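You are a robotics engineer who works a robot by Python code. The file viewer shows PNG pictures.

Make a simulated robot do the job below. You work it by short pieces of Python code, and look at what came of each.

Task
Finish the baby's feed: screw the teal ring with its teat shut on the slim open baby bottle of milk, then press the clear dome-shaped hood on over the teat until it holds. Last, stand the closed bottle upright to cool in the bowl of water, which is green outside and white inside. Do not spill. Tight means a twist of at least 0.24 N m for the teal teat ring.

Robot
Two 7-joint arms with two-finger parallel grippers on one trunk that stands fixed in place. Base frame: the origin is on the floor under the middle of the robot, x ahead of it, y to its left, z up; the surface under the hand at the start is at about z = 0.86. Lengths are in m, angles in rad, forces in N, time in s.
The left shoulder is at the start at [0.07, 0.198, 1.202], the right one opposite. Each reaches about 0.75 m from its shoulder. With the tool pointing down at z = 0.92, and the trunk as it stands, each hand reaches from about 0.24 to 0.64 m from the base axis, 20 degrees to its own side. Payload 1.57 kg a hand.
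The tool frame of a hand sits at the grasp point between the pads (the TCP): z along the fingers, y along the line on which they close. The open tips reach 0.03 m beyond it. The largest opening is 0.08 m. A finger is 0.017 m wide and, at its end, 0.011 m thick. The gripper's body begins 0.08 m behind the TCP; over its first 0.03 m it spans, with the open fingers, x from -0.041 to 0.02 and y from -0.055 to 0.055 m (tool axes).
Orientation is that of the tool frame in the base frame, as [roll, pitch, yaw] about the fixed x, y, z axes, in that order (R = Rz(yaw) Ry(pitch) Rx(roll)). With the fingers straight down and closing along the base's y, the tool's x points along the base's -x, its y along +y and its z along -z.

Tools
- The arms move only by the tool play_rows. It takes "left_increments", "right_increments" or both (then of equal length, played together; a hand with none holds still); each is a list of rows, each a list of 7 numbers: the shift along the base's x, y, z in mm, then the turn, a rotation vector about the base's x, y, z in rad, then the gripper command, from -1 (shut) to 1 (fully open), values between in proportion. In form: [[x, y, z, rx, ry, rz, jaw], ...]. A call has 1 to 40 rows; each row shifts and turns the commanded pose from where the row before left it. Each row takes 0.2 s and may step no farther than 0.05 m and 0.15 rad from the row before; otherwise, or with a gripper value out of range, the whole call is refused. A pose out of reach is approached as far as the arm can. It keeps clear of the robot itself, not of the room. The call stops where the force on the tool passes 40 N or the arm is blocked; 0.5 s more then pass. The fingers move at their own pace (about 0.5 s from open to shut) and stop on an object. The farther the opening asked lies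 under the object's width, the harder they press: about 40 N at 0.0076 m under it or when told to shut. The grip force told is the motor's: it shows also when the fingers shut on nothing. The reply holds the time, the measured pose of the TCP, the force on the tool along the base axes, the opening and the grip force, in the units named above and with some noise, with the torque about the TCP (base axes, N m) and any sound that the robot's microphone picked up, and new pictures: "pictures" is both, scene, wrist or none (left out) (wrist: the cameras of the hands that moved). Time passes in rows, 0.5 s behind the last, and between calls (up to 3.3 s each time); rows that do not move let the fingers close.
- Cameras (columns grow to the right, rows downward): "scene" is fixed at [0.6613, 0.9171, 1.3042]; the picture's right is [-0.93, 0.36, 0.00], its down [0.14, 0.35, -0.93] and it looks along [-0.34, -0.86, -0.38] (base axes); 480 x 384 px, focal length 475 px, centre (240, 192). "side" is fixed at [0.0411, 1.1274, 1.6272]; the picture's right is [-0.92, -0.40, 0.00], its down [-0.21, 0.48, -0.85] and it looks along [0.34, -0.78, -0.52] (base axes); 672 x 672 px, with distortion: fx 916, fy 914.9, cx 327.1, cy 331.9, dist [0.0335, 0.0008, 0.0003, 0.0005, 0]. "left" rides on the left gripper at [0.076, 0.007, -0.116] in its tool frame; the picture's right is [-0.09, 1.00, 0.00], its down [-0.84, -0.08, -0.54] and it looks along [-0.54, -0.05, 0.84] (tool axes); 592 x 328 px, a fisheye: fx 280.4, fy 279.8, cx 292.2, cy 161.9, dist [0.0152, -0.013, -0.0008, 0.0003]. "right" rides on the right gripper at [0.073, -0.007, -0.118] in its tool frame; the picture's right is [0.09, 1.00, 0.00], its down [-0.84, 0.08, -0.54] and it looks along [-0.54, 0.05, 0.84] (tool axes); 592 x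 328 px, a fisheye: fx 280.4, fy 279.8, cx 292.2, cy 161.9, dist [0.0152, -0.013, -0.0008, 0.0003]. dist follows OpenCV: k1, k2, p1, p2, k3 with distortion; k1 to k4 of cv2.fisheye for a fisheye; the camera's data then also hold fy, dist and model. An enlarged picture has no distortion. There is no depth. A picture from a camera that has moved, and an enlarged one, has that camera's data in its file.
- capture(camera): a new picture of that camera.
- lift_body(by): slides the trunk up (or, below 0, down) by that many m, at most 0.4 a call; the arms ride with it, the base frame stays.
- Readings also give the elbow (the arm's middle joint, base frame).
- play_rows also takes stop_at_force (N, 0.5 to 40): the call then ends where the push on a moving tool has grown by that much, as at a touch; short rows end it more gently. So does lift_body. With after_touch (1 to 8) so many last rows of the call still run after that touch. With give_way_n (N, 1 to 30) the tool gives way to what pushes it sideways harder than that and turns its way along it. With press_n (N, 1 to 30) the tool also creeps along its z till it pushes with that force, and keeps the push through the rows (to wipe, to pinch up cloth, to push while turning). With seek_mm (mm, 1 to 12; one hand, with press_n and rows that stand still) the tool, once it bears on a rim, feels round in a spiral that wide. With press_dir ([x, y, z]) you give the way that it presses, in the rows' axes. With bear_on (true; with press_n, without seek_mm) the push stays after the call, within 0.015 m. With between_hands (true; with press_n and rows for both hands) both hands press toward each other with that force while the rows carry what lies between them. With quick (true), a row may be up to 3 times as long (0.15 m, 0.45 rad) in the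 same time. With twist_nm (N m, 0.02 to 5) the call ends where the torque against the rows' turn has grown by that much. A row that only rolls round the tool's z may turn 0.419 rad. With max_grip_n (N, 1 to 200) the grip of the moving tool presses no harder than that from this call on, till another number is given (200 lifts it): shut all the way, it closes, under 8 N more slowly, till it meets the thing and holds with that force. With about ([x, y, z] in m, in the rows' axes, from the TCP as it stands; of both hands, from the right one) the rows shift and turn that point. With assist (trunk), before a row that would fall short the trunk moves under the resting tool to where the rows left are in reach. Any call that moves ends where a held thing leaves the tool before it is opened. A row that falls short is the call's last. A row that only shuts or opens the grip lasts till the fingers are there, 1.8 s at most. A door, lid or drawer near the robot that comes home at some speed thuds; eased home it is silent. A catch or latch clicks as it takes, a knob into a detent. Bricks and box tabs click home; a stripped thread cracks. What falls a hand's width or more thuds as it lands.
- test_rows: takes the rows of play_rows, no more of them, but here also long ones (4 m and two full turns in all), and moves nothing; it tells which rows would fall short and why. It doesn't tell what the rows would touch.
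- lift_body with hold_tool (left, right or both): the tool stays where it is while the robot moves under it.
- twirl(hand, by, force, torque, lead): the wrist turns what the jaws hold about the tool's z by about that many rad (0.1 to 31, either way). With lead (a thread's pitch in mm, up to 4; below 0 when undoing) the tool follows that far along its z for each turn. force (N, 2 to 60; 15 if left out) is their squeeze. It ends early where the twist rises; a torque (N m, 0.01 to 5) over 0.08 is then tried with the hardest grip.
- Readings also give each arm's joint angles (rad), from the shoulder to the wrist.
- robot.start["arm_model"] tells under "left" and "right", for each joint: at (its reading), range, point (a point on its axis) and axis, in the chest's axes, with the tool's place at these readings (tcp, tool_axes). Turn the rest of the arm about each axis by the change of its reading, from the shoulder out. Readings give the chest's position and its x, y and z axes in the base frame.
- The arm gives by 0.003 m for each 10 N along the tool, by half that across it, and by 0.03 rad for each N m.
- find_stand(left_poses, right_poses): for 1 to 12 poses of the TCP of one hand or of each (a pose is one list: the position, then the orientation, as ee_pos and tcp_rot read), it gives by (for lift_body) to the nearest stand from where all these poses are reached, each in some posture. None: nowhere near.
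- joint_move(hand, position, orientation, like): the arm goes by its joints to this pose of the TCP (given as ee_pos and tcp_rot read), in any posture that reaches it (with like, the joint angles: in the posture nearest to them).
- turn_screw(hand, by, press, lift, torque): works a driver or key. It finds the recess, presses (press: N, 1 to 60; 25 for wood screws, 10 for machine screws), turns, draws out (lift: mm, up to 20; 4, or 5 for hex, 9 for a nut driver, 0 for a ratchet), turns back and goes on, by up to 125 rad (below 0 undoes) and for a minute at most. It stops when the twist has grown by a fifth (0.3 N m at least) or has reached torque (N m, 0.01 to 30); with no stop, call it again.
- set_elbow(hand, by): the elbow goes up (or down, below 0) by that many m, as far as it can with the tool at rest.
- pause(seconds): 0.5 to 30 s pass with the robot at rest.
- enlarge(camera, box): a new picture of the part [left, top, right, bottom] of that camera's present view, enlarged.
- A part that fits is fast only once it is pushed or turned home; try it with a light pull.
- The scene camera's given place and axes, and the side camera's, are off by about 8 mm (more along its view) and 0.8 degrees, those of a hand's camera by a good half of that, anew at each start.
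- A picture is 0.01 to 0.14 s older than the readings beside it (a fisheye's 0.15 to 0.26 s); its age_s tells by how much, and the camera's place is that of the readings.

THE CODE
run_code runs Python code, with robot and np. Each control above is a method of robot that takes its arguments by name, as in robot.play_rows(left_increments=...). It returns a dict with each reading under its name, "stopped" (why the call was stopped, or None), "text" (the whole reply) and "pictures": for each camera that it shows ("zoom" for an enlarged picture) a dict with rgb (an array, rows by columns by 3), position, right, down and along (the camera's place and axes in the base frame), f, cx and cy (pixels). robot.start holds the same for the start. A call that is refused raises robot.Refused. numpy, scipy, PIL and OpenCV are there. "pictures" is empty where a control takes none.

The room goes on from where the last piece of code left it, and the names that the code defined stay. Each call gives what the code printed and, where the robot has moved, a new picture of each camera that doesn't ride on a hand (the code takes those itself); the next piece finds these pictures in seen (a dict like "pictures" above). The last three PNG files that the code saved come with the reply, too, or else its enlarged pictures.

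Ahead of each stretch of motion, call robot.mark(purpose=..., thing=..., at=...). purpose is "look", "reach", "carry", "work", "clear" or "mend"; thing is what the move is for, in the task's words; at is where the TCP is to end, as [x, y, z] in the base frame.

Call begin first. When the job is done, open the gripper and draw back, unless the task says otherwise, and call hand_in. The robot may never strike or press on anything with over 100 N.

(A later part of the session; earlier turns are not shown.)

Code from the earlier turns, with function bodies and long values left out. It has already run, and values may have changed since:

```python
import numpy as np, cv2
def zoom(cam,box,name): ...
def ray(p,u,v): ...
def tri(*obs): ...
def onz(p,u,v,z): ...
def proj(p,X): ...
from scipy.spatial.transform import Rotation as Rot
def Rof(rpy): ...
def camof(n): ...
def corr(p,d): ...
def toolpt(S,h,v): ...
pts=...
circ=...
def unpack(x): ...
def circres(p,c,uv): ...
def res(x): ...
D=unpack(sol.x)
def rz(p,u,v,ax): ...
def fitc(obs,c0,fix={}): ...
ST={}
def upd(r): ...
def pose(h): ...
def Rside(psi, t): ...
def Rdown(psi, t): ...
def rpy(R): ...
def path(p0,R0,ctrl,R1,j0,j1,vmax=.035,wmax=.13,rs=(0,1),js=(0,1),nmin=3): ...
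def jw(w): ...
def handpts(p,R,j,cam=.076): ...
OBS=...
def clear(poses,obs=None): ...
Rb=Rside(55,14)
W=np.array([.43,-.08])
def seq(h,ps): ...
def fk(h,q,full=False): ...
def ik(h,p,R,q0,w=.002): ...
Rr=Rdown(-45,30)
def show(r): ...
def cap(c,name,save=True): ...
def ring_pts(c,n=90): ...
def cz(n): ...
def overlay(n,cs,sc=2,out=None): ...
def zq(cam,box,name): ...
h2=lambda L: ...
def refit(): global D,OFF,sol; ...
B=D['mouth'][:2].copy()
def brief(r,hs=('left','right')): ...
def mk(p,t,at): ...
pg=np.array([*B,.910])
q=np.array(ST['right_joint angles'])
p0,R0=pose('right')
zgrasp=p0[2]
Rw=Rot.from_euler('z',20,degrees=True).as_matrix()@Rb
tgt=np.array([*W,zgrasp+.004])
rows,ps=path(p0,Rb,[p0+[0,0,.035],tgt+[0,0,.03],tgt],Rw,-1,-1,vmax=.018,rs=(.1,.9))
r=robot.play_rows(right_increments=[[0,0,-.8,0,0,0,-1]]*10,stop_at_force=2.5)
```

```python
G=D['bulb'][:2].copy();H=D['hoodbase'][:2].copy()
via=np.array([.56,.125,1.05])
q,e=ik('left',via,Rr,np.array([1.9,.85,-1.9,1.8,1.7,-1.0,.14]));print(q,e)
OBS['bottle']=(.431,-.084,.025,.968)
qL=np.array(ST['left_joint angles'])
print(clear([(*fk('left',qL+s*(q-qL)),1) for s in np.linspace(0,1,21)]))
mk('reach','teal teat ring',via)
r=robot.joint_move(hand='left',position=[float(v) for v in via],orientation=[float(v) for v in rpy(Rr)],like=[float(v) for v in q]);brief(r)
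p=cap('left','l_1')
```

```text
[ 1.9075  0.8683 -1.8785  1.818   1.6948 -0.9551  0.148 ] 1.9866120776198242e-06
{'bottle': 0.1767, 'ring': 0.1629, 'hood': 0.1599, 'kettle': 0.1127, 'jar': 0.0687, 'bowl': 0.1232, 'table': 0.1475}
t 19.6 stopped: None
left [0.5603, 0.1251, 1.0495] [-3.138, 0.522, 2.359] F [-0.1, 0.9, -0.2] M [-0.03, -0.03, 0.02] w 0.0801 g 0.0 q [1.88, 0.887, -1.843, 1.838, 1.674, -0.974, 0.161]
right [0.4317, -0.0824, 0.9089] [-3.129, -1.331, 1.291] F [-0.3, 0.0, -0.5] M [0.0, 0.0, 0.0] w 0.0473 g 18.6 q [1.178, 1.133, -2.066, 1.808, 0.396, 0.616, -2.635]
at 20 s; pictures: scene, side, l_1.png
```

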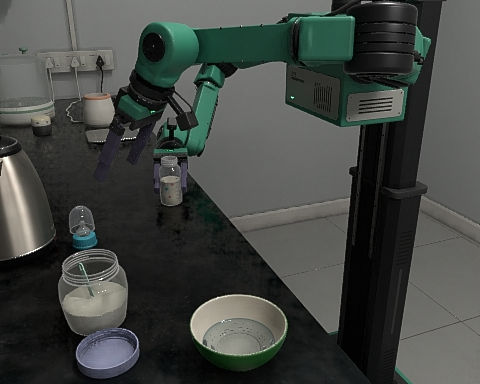

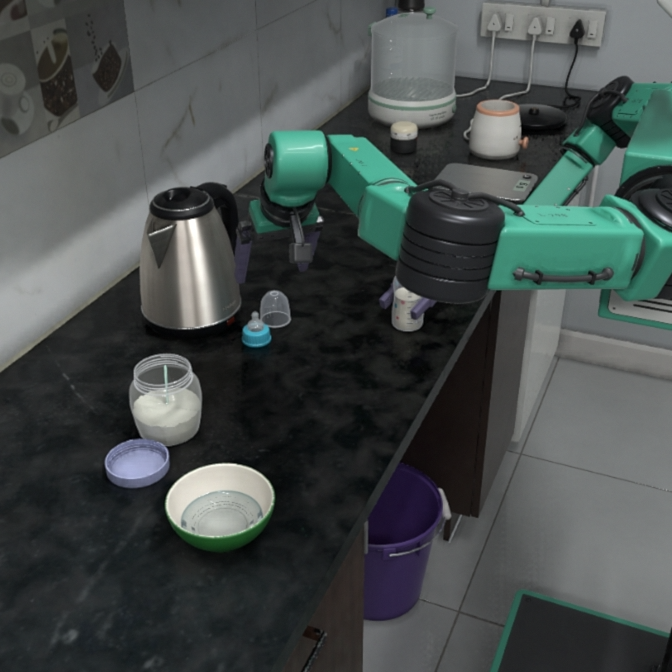

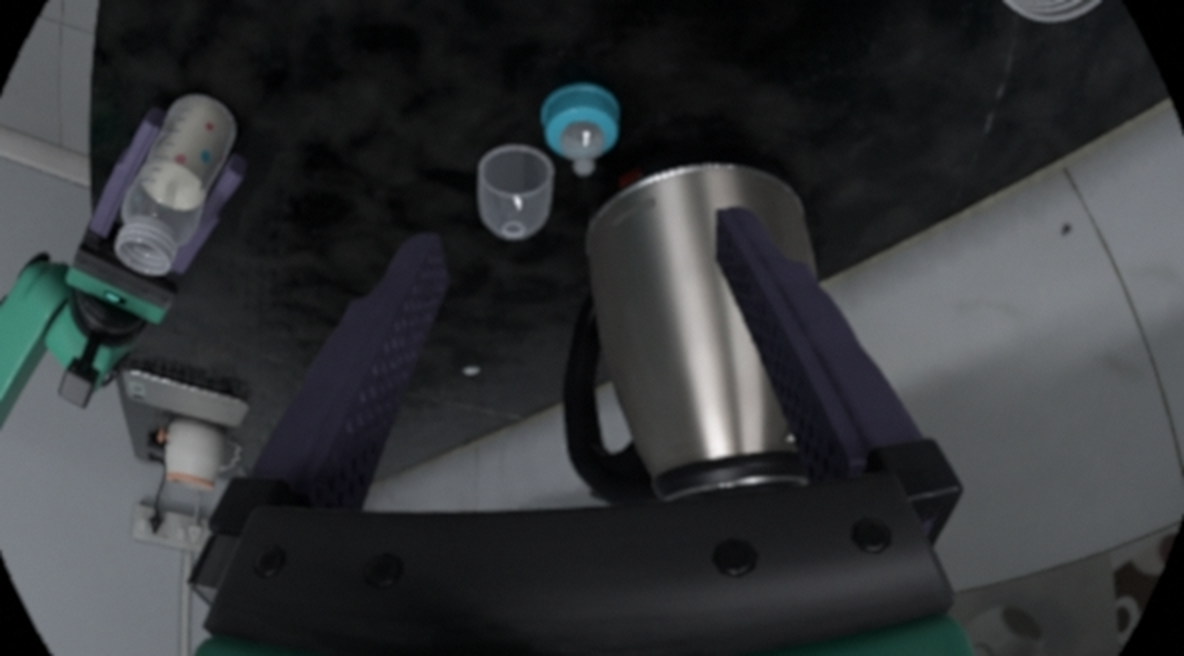

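```python
zq('left',[225,30,325,130],'l_r1')
overlay('l_r1',[(*G,.859,.0233),(*G,.877,.021),(*G,.9035,.0055),(*H,.8582,.0247),(*H,.9079,.006)],out='ov')
```

```text
at 20 s; pictures: l_r1.png, ov.png
```

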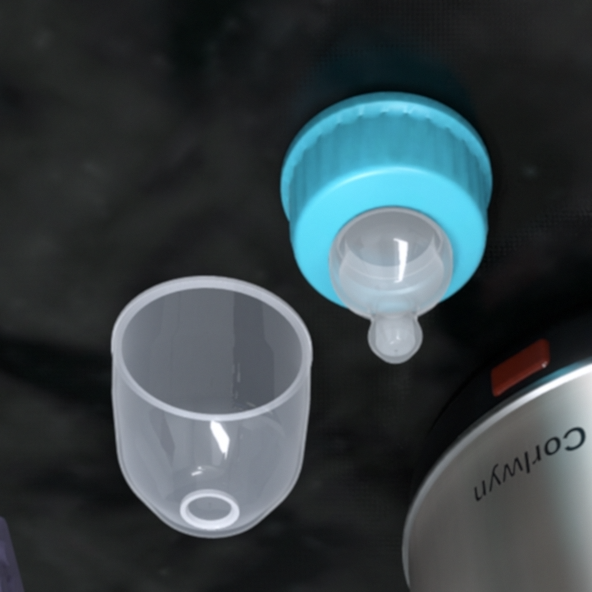

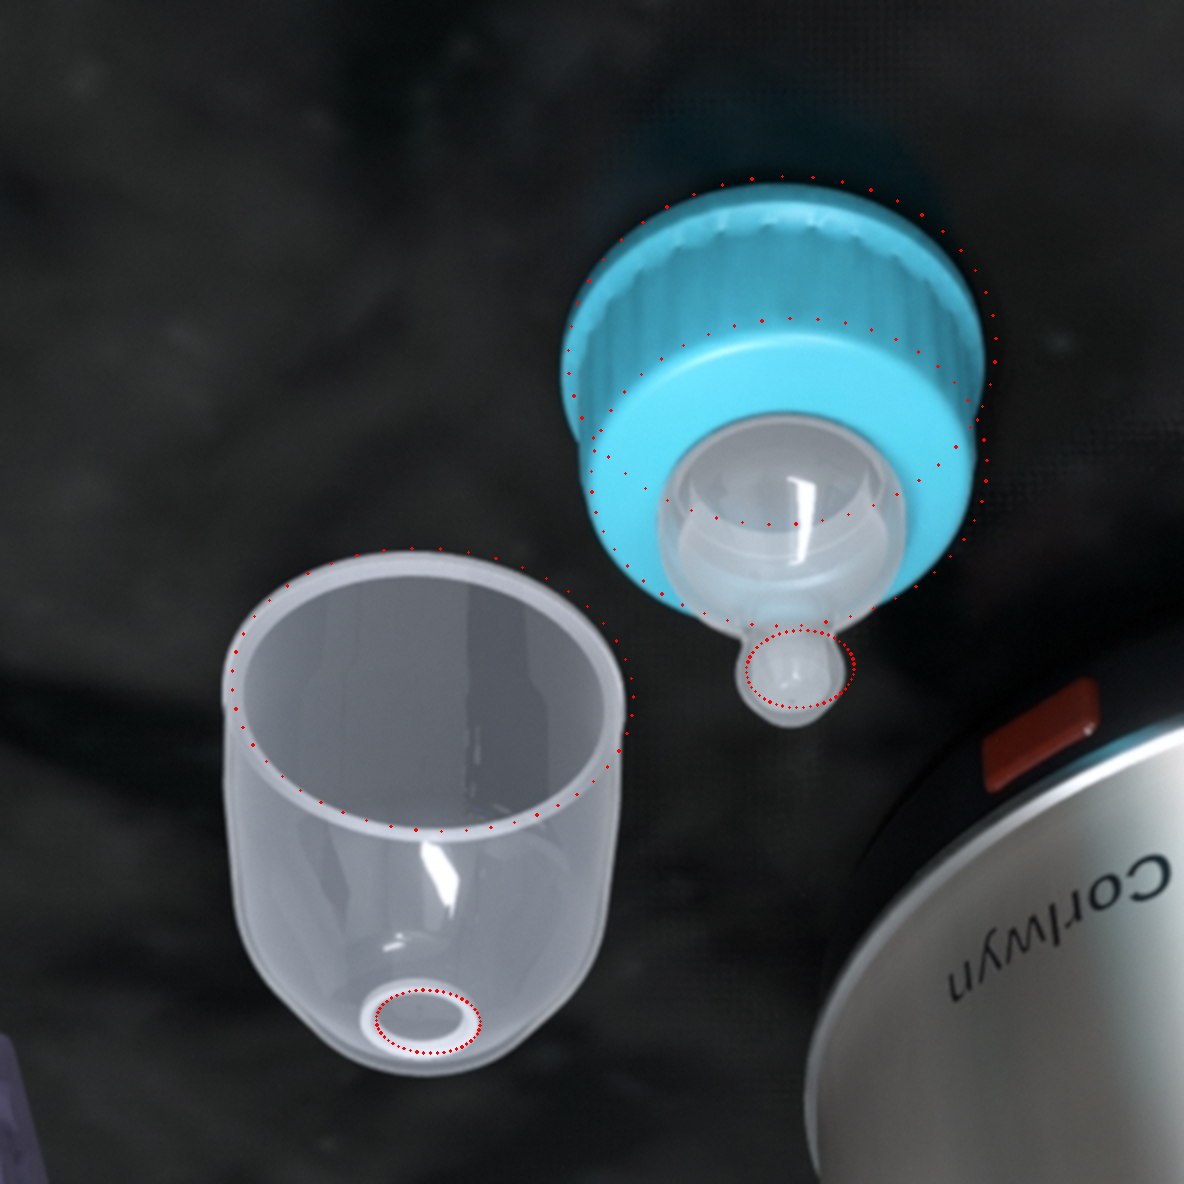

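```python
pts['bulb'][1].append(('l_r1',395.5,336));pts['hoodtop'][1].append(('l_r1',209.5,510));pts['switch'][1].append(('l_r1',520.5,367));pts['crumb'][1].append(('l_1',235.5,185))
circ['hoodbase'][1].append(('l_r1',h2([(222,690),(626,705),(410,551),(435,840)])))
circ['flange']=([.635,.05,.859,.0233],[('s_ring',[(191,441),(367,436),(280,492)]),('l_ring',[(315,204),(382,265)]),('c_ring',[(177,285),(327,266),(250,315)]),('l_r1',h2([(560,370),(985,360),(775,183)]))])
refit()
G=(D['bulb'][:2]+D['flange'][:2])/2;H=(D['hoodbase'][:2]+D['hoodtop'][:2])/2
OBS['ring']=(*G,.0235,.88);OBS['hood']=(*H,.025,.909)
hd=np.array([np.cos(np.radians(-45)),np.sin(np.radians(-45)),0])
gr=np.array([*G,.8585+.0045+.0042])+.005*hd-.03*Rr[:,2]
pre=gr-.04*Rr[:,2]
p0,R0=pose('left')
rows,ps=path(p0,R0,[pre-.05*Rr[:,2],pre],Rr,1,jw(.06),vmax=.025)
r2,ps2=path(pre,Rr,[gr],Rr,jw(.06),jw(.06),vmax=.012)
print(gr,clear(ps),clear(ps2),robot.test_rows(left_increments=rows+r2)['text'])
mk('reach','teal teat ring',gr)
r=robot.play_rows(left_increments=rows);brief(r,['left']);print('err',pose('left')[0]-pre)
zq('left',[190,50,400,260],'l_r2')
overlay('l_r2',[(*G,.859,.0233),(*G,.877,.021),(*G,.9035,.0055),(*H,.8582,.0247),(*H,.9079,.006)],out='ov')
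```

```text
side [ 0.0007  0.0039  0.009  -0.0007 -0.0059  0.0059]
scene [0.0041 0.0038 0.0109 0.0005 0.004  0.0068]
left [ 0.0028  0.0073  0.001   0.0005 -0.0017  0.0009]
right [ 0.0026 -0.0008  0.0023  0.0041 -0.005   0.0059]
bulb [0.6342 0.0494 0.9041]
switch [0.6855 0.0369 0.8745]
crumb [ 0.78   -0.3243  0.8616]
hoodtop [ 0.6337 -0.017   0.9083]
mouth [ 0.4308 -0.2411  0.9665  0.0173]
bowl [0.4737 0.4465 0.9128 0.0618]
hoodbase [ 0.6339 -0.0175  0.8589  0.0248]
flange [0.6344 0.0488 0.8593 0.0232]
hw 0.008187039385886458
tz 0.030531363203471985
max res [1.1811 1.3185 1.3626 1.5922 1.6241 2.4299]
[0.6273 0.0562 0.8932] {'bottle': 0.1607, 'ring': 0.0224, 'hood': 0.0295, 'kettle': 0.0401, 'jar': 0.0987, 'bowl': 0.1996, 'table': 0.0396} {'bottle': 0.1569, 'ring': 0.0066, 'hood': 0.0097, 'kettle': 0.0211, 'jar': 0.0902, 'bowl': 0.2004, 'table': 0.005} every row is in reach
t 22.1 stopped: None
left [0.6124, 0.07, 0.9287] [3.136, 0.524, 2.354] F [-0.2, -0.5, -0.8] M [0.02, 0.0, -0.01] w 0.06 g 0.0 q [1.595, 0.534, -1.923, 1.445, 1.541, -0.714, 0.166]
> left joints allow a turn about the tool's z of: [3.142, -2.793]
err [-0.0007 -0.0003  0.0009]
at 22 s; pictures: scene, side, l_r2.png, ov.png
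```

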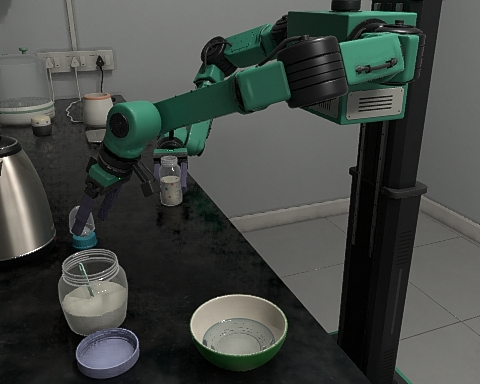

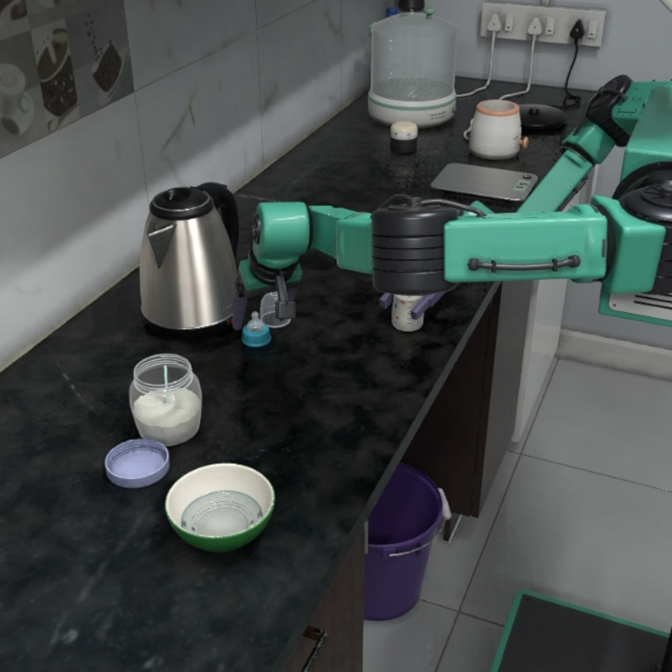

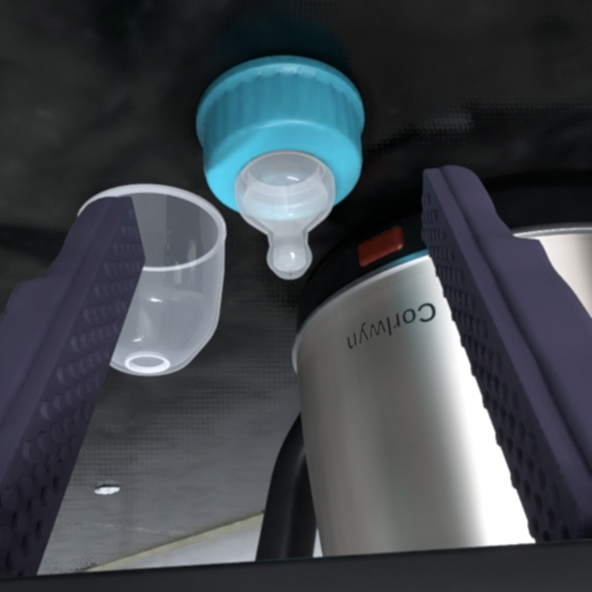

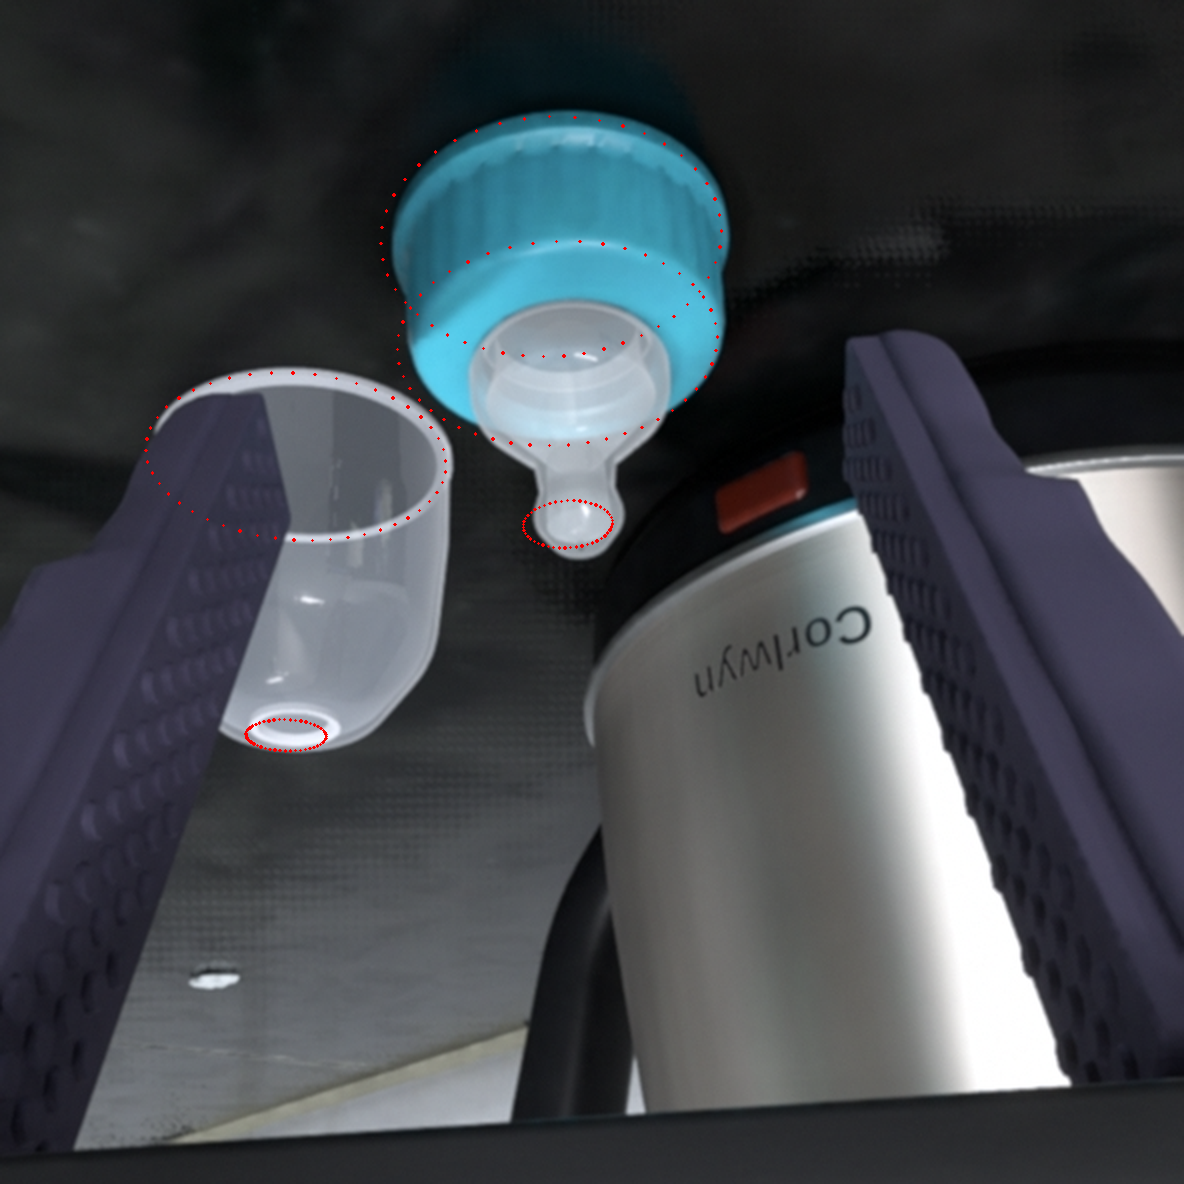

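```python
p0,R0=pose('left')
gr2=gr+.0006*Rr[:,1]
rows,ps=path(pre,Rr,[gr2],Rr,jw(.06),jw(.06),vmax=.012)
r=robot.play_rows(left_increments=rows,stop_at_force=6);brief(r,['left']);print('err',pose('left')[0]-gr2)
zq('left',[190,70,400,280],'l_r3')
overlay('l_r3',[(*G,.859,.0233),(*G,.877,.021),(*G,.9035,.0055)],out='ov')
```

```text
t 24.1 stopped: None
left [0.6272, 0.0555, 0.8938] [3.135, 0.523, 2.355] F [0.1, -0.8, 0.2] M [0.02, 0.02, 0.0] w 0.06 g 0.0 q [1.494, 0.414, -1.904, 1.257, 1.559, -0.679, 0.096]
> left joints allow a turn about the tool's z of: [2.967, -2.967]
err [-0.0005 -0.0011  0.0006]
at 24 s; pictures: scene, side, l_r3.png, ov.png
```

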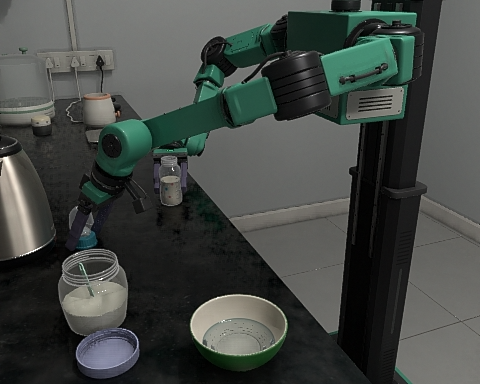

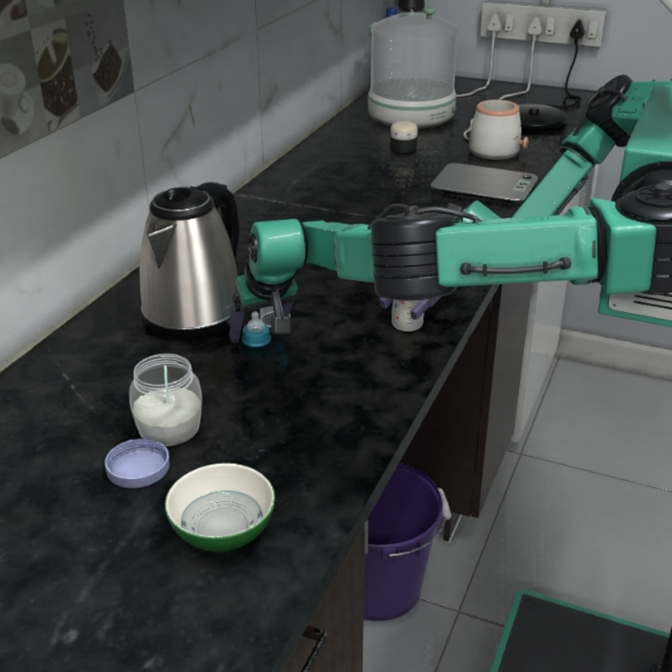

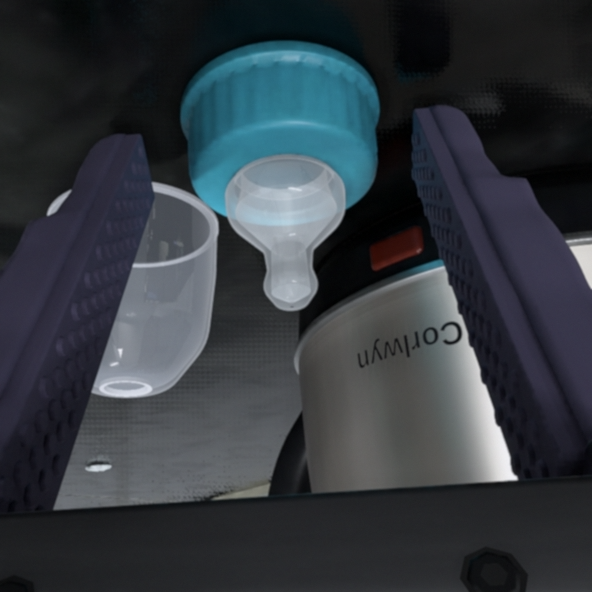

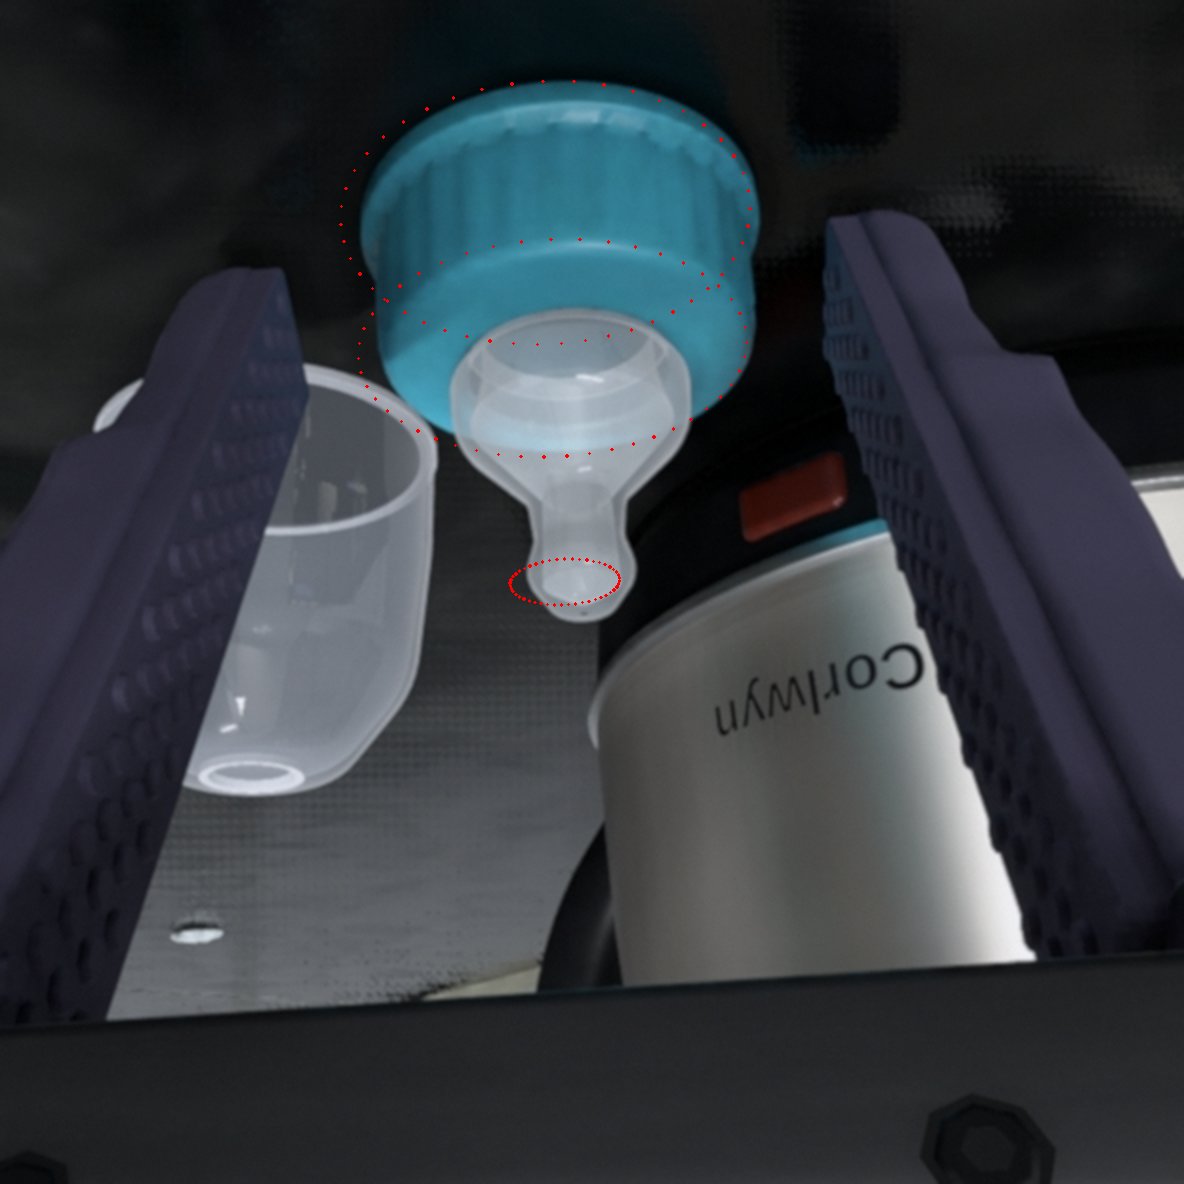

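```python
r=robot.play_rows(left_increments=[[0,0,0,0,0,0,-1]],max_grip_n=15);brief(r)
zq('left',[190,70,400,280],'l_r4')
overlay('l_r4',[(*G,.859,.0233),(*G,.877,.021),(*G,.9035,.0055)],out='ov')
GRP=pose('left')
```

```text
t 26.2 stopped: None
left [0.6281, 0.0565, 0.8931] [3.14, 0.524, 2.354] F [-0.3, 0.1, 2.4] M [-0.08, 0.06, -0.03] w 0.0405 g 11.6 q [1.491, 0.412, -1.895, 1.248, 1.571, -0.684, 0.079]
right [0.4316, -0.0826, 0.9089] [-3.131, -1.332, 1.292] F [0.0, 0.6, -1.0] M [-0.02, 0.01, 0.01] w 0.0473 g 18.7 q [1.168, 1.124, -2.065, 1.796, 0.403, 0.621, -2.648]
> left joints allow a turn about the tool's z of: [2.967, -2.967]
at 26 s; pictures: scene, side, l_r4.png, ov.png
```

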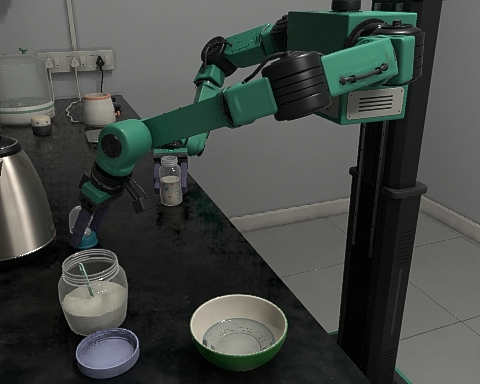

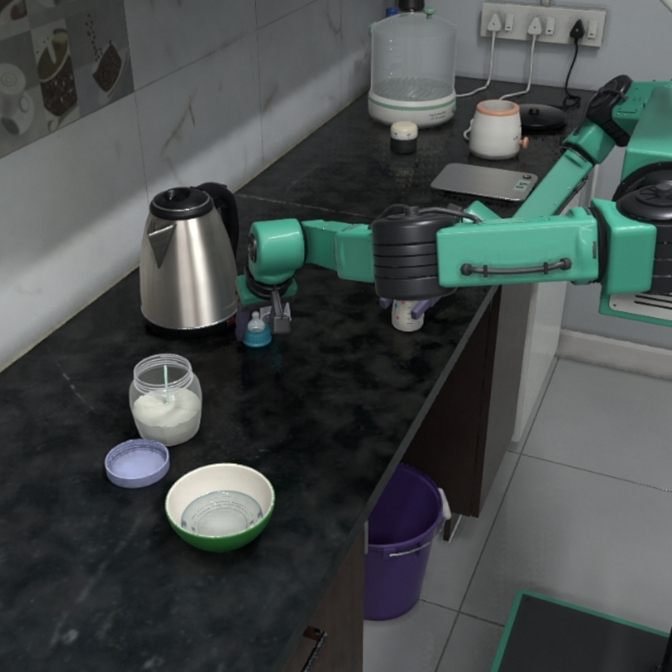

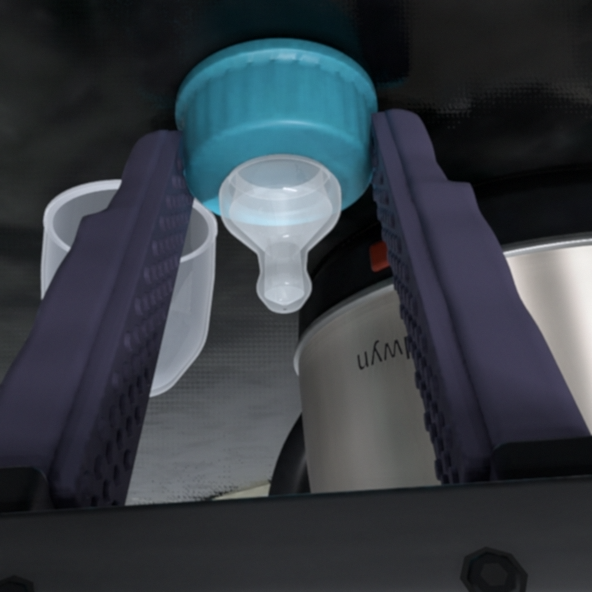

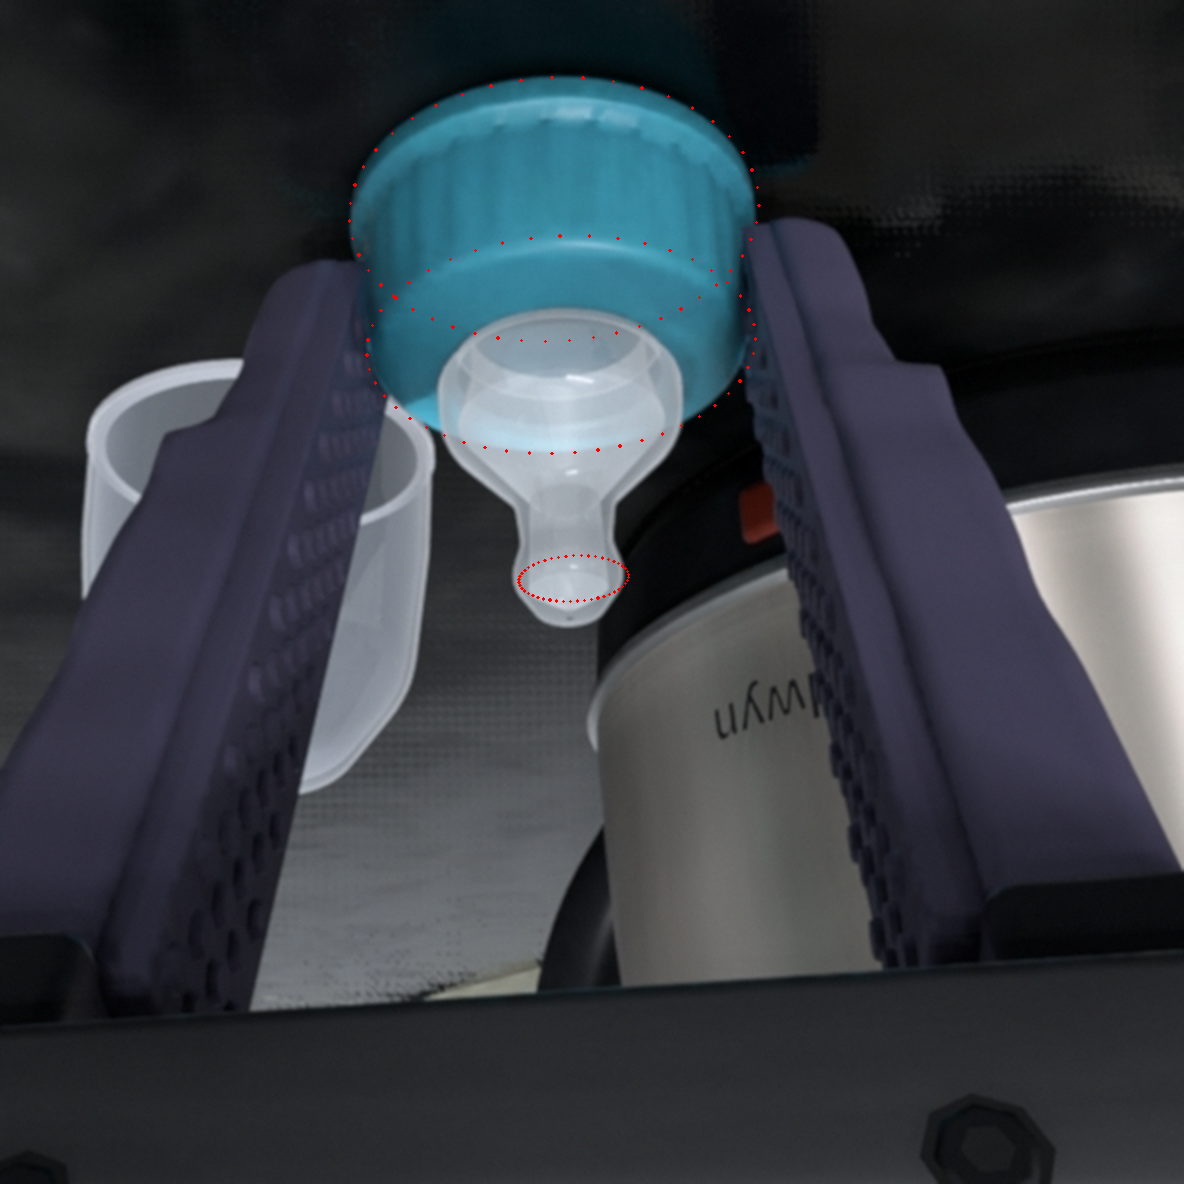

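```python
mo_uv=h2([(414,236),(847,272),(600,157),(660,348),(480,178),(780,195),(480,308),(790,327)])
mo,e=fitc([(cz('r_b3'),mo_uv)],[.431,-.083,.966,.0173],fix={3:.0173});print(mo,e)
print('in right tool',pose('right')[1].T@(mo[:3]-pose('right')[0]))
ringT=GRP[1].T@(np.array([*G,.859])-GRP[0]);print(ringT)
ringT[1]=0
M=mo[:3].copy()
tgt=M+[0,0,.014]-Rr@ringT
p0,R0=pose('left')
rows,ps=path(p0,Rr,[p0+[-.01,.01,.10],tgt+[.05,.03,.07],tgt],Rr,-1,-1,vmax=.03)
print(len(rows),clear(ps[1:]),robot.test_rows(left_increments=rows)['text'])
for p,R,j in ps: print((p+R@ringT).round(3),end=' ')
```

```text
[ 0.4304 -0.0835  0.9664  0.0173] [-0.7 -0.3 -0.3  0.1  2.3 -1.3 -0.5  1.2]
in right tool [ 0.0555 -0.0011 -0.0147]
[ 0.0087 -0.0008  0.0343]
14 {'bottle': 0.0162, 'ring': -0.0115, 'hood': 0.0238, 'kettle': 0.0348, 'jar': 0.0919, 'bowl': 0.2039, 'table': 0.0105} every row is in reach
[0.635 0.05  0.859] [0.634 0.05  0.865] [0.631 0.05  0.879] [0.624 0.047 0.9  ] [0.61  0.04  0.924] [0.593 0.029 0.946] [0.574 0.016 0.965] [0.553 0.002 0.98 ] [ 0.531 -0.014  0.992] [ 0.508 -0.03   1.001] [ 0.484 -0.047  1.005] [ 0.46  -0.064  1.002] [ 0.443 -0.075  0.993] [ 0.434 -0.081  0.985] [ 0.43  -0.083  0.98 ]
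at 26 s; pictures: scene, side
```

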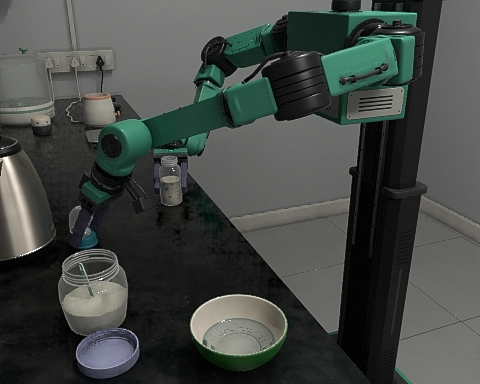

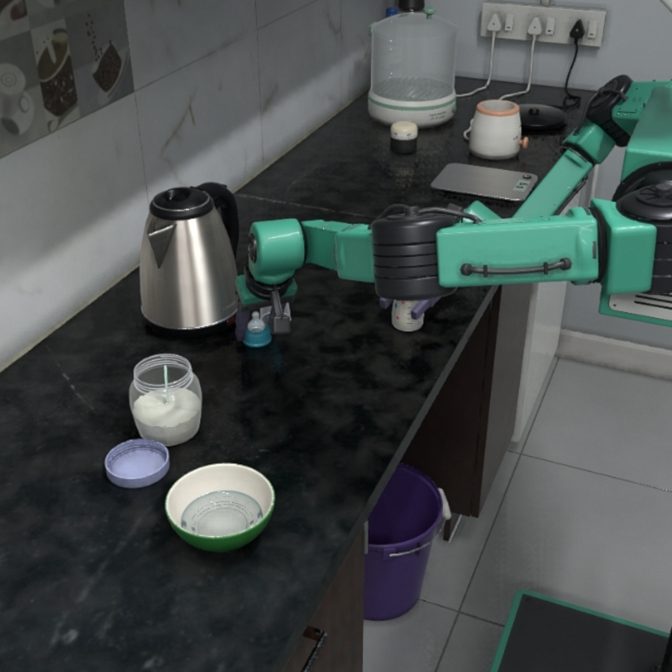

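```python
mk('carry','teal teat ring',M+[0,0,-.01]-Rr@ringT)
r=robot.play_rows(left_increments=rows);brief(r);print('err',pose('left')[0]-tgt)
zq('left',[170,30,420,280],'l_r5')
zq('right',[210,0,390,150],'r_r5')
RB=pose('left')[0]+pose('left')[1]@ringT
overlay('l_r5',[(*RB,.0233),(*M,.0173),(*RB[:2],RB[2]+.0445,.0055)],out='ov')
overlay('r_r5',[(*RB,.0233),(*M,.0173)],out='ov2')
zq('scene',[140,125,204,189],'c_r5')
```

```text
t 30.1 stopped: None
left [0.4235, -0.0778, 1.0147] [-3.14, 0.525, 2.353] F [-0.7, 0.3, -0.4] M [-0.02, 0.0, 0.0] w 0.0405 g 11.8 q [1.84, 0.461, -1.904, 2.196, 1.152, -0.972, 1.117]
right [0.4318, -0.083, 0.9089] [-3.127, -1.332, 1.291] F [0.0, -0.4, -0.1] M [-0.04, 0.01, 0.0] w 0.0473 g 19.0 q [1.169, 1.124, -2.065, 1.796, 0.401, 0.621, -2.644]
> left joints allow a turn about the tool's z of: [4.712, -2.793]
err [-0.0001 -0.0011  0.0002]
at 30 s; pictures: scene, side, ov.png, ov2.png, c_r5.png
```

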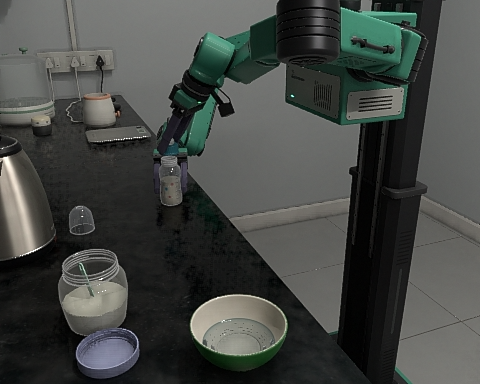

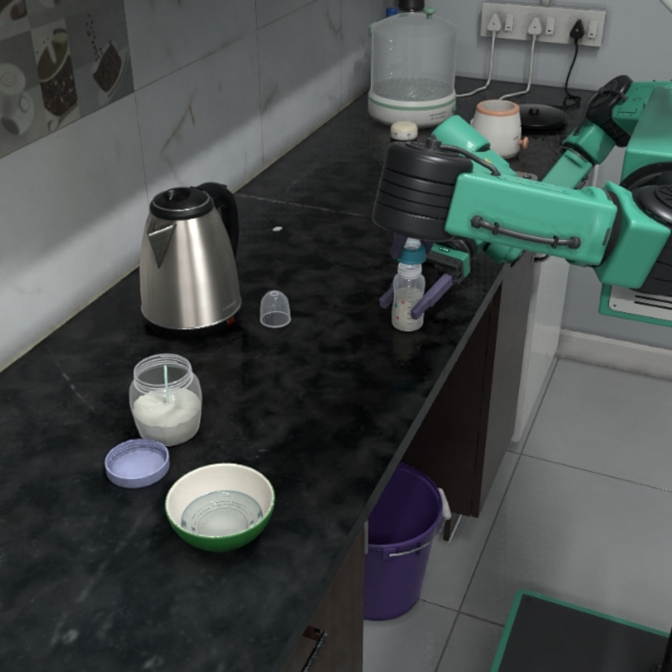

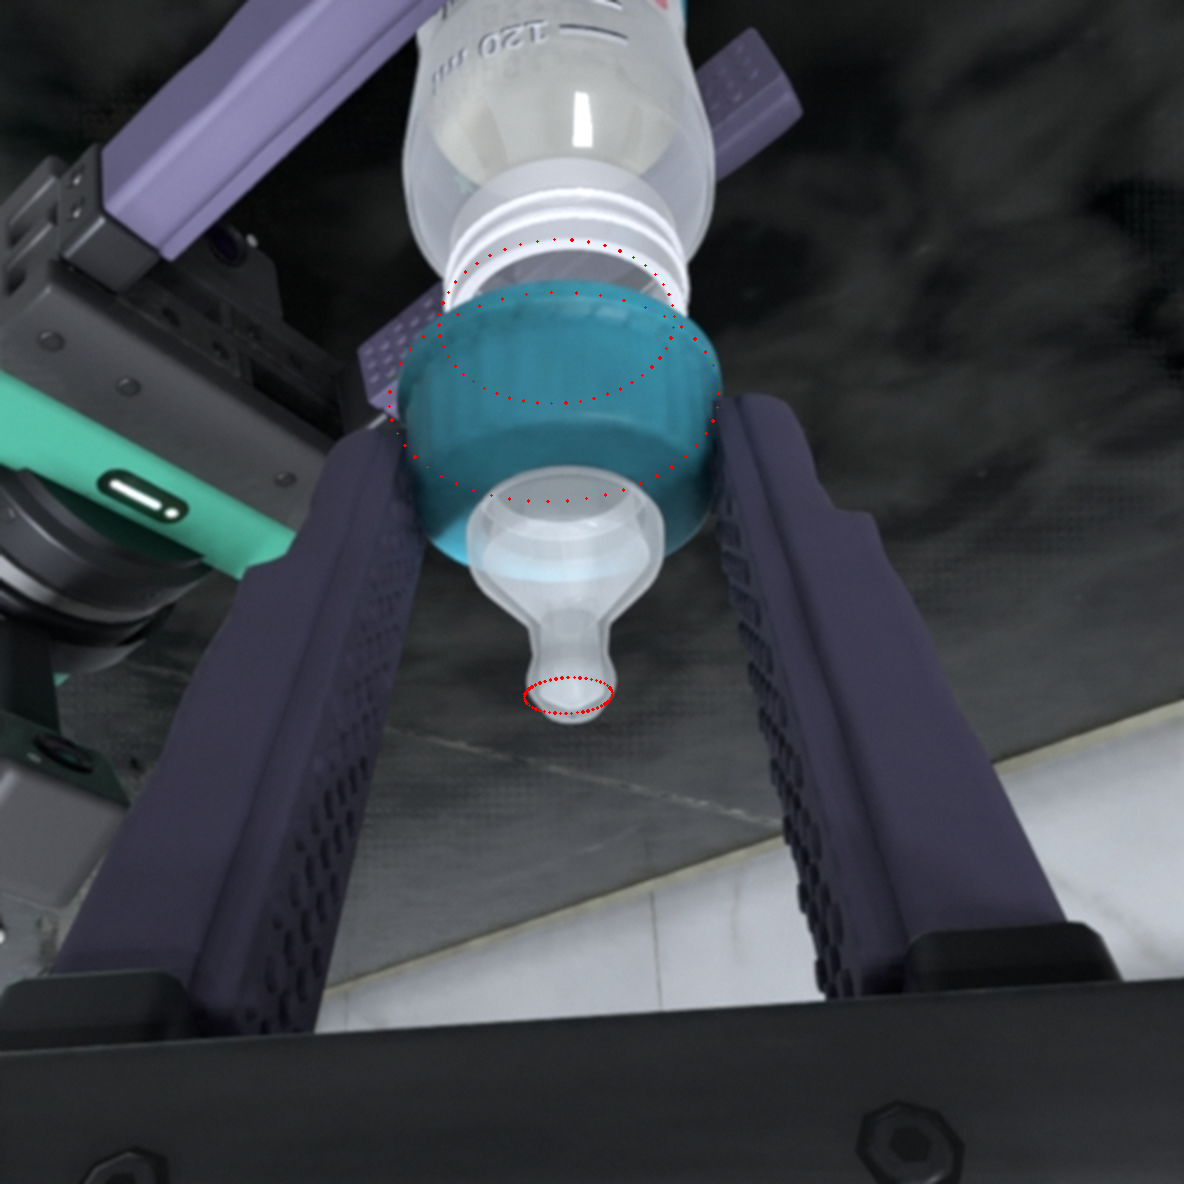

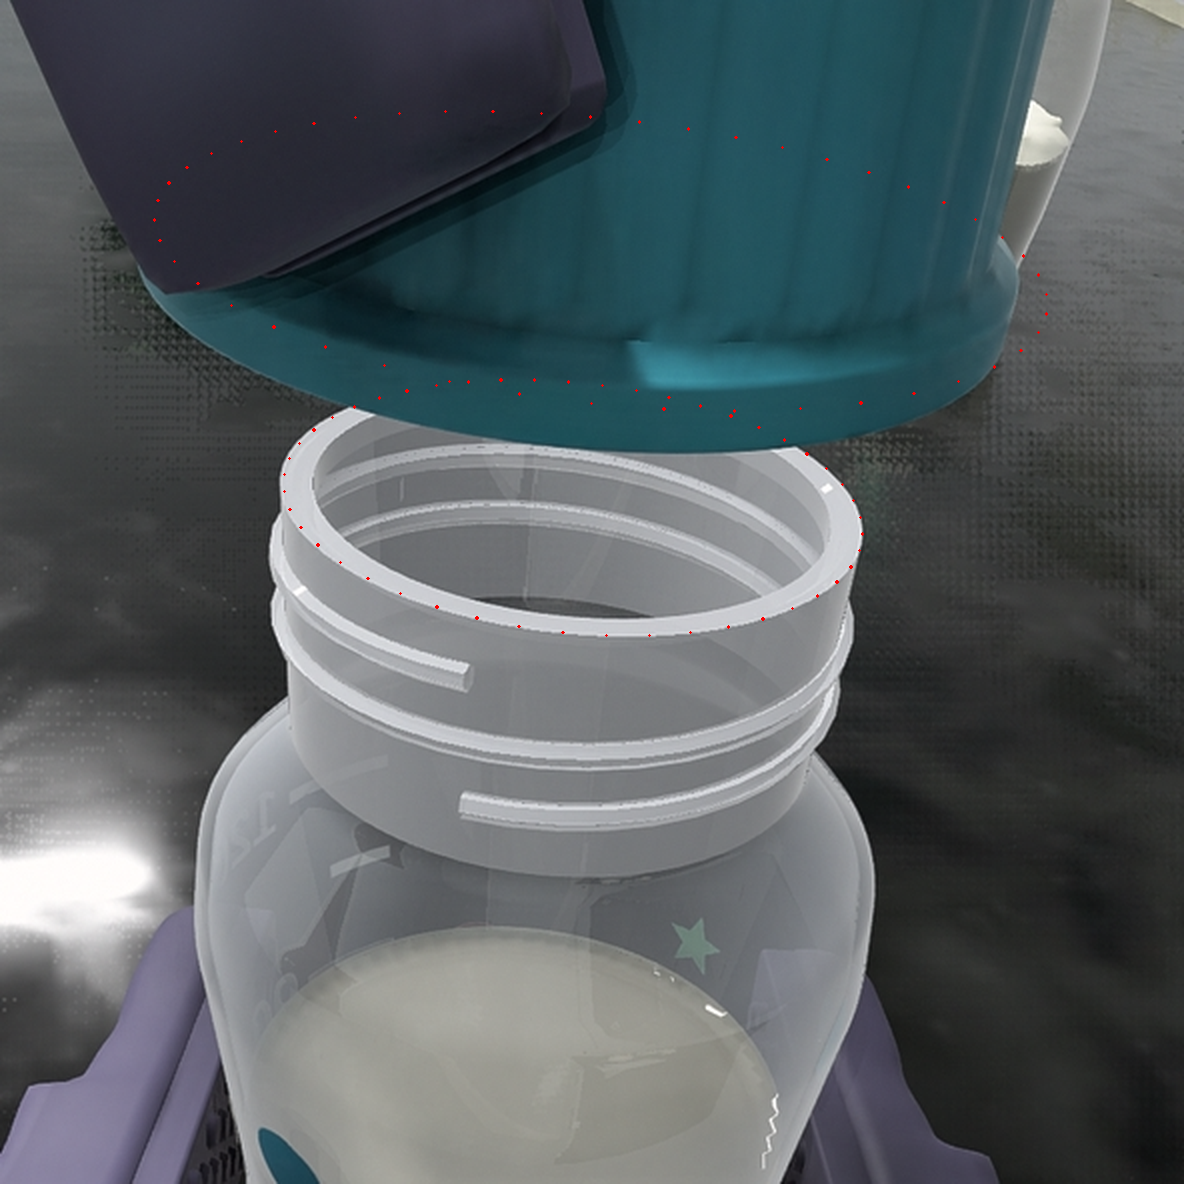

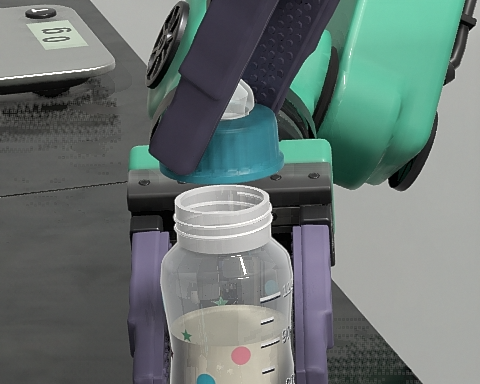

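```python
rb_r=h2([(150,297),(200,338),(300,388),(450,430),(600,451),(700,453),(800,446),(900,424),(980,384),(1003,345)])
rb_l=h2([(398,395),(720,388),(560,280),(450,316),(665,308)])
print('ring R',fitc([(cz('r_r5'),rb_r)],[*RB,.0232],fix={3:.0232}))
print('ring L',fitc([(cz('l_r5'),rb_l)],[*RB,.0232],fix={3:.0232}))
mr=h2([(280,480),(862,533),(620,636),(400,593),(800,604),(320,422),(830,468)])
print('mouth R',fitc([(cz('r_r5'),mr)],[*M,.0173],fix={3:.0173}))
def lat(p,uvl,uvr,ref):
    # sideways offset of a round thing's axis from ref, from its two edges
    o,d1=ray(p,*uvl);o,d2=ray(p,*uvr)
    a=d1[:2]/np.linalg.norm(d1[:2]);b=d2[:2]/np.linalg.norm(d2[:2]);m=(a+b)/np.linalg.norm(a+b);n=np.array([-m[1],m[0]])
    dist=(ref[:2]-o[:2])@m
    return n,float((o[:2]-ref[:2])@n),dist*np.linalg.norm(a-b)/2
for nm,n,a,b in [('ring','l_r5',(398,395),(720,388)),('neck','l_r5',(443,300),(689,295)),('shoulder','l_r5',(403,175),(716,170)),('ringwall','r_r5',None,None),('neck','r_r5',(283,510),(856,575))]:
    if a: print(nm,n,lat(cz(n),*h2([a,b]),M))
for nm,a,b in [('ring',(161,167),(284,161)),('neck',(174,217),(273,213)),('shoulder',(161,275),(286,270))]: print(nm,'scene',lat(cz('c_r5'),a,b,M))
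print(RB,M)
zq('side',[370,225,482,337],'s_r5')
```

```text
ring R (array([ 0.4293, -0.0833,  0.9782,  0.0232]), array([-0.8,  1.3,  0.6, -0.1, -1. , -0.6, -0.3,  0.6,  0.3, -0.2]))
ring L (array([ 0.4322, -0.0856,  0.9772,  0.0232]), array([-0.2, -0.2, -1.6,  0.9,  1. ]))
mouth R (array([ 0.4301, -0.084 ,  0.9666,  0.0173]), array([-0.2,  0.5, -0.6,  0.3,  0.1,  0.3, -0.7]))
ring l_r5 (array([0.7533, 0.6577]), -0.0001280610046593888, np.float64(0.022630840989113242))
neck l_r5 (array([0.7444, 0.6677]), 0.0015991106439154639, np.float64(0.01823601526690681))
shoulder l_r5 (array([0.7443, 0.6679]), 0.0016236499840809227, np.float64(0.024630413690730952))
neck r_r5 (array([-0.9544,  0.2986]), -3.131341654134537e-05, np.float64(0.01740074724378077))
ring scene (array([ 0.9753, -0.2208]), -0.0009406766812732857, np.float64(0.02247141560203568))
neck scene (array([ 0.9755, -0.2199]), -8.652949719941419e-05, np.float64(0.01820310534035191))
shoulder scene (array([ 0.9758, -0.2187]), 0.0012527764716035656, np.float64(0.02315793871788372))
[ 0.4303 -0.0847  0.9806] [ 0.4304 -0.0835  0.9664]
at 30 s; pictures: s_r5.png
```

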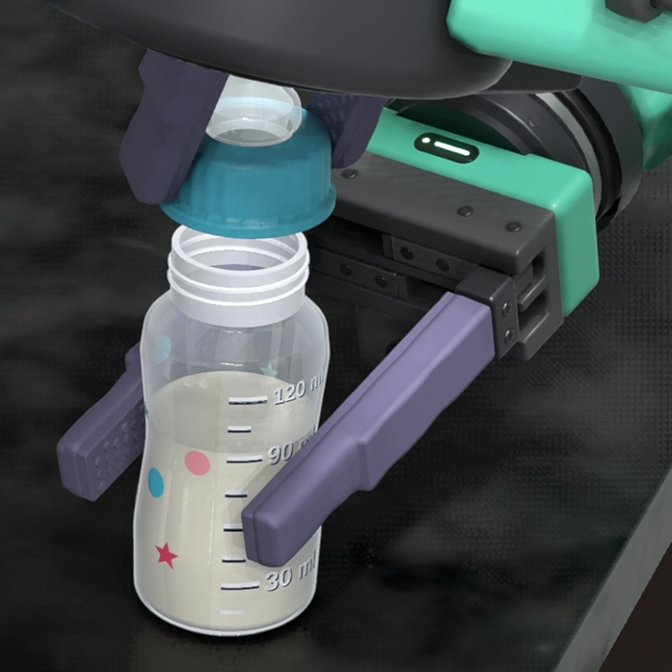

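```python
rows=[[.8,.7,-3,0,0,0,-1],[.46,.44,-3,0,0,0,-1],[0,0,-3,0,0,0,-1]]+[[0,0,-1.5,0,0,0,-1]]*14
r=robot.play_rows(left_increments=rows,stop_at_force=3.5);brief(r)
RB=pose('left')[0]+pose('left')[1]@ringT;print('ring bottom',RB)
zq('left',[170,30,420,280],'l_r6')
zq('right',[210,0,390,150],'r_r6')
zq('side',[370,225,482,337],'s_r6')
```

```text
t 32.4 stopped: stopped in row 9 (left hand): the force on the tool changed by as much as was asked; the commanded pose now lies on the row's line, as far along as the tool got
left [0.424, -0.0755, 1.0016] [-3.141, 0.527, 2.353] F [-0.6, 0.3, 1.1] M [0.01, -0.01, 0.02] w 0.0405 g 12.1 q [1.806, 0.464, -1.929, 2.192, 1.098, -0.96, 1.129]
right [0.4318, -0.0828, 0.9089] [-3.125, -1.332, 1.291] F [-0.2, 0.4, -0.6] M [0.01, 0.03, -0.03] w 0.0473 g 18.5 q [1.169, 1.124, -2.065, 1.798, 0.401, 0.621, -2.644]
> left joints allow a turn about the tool's z of: [4.712, -2.793]
> stopped in row 9 (left hand): the force on the tool changed by as much as was asked; the commanded pose now lies on the row's line, as far along as the tool got
ring bottom [ 0.4308 -0.0824  0.9675]
at 32 s; pictures: scene, side, l_r6.png, r_r6.png, s_r6.png
```

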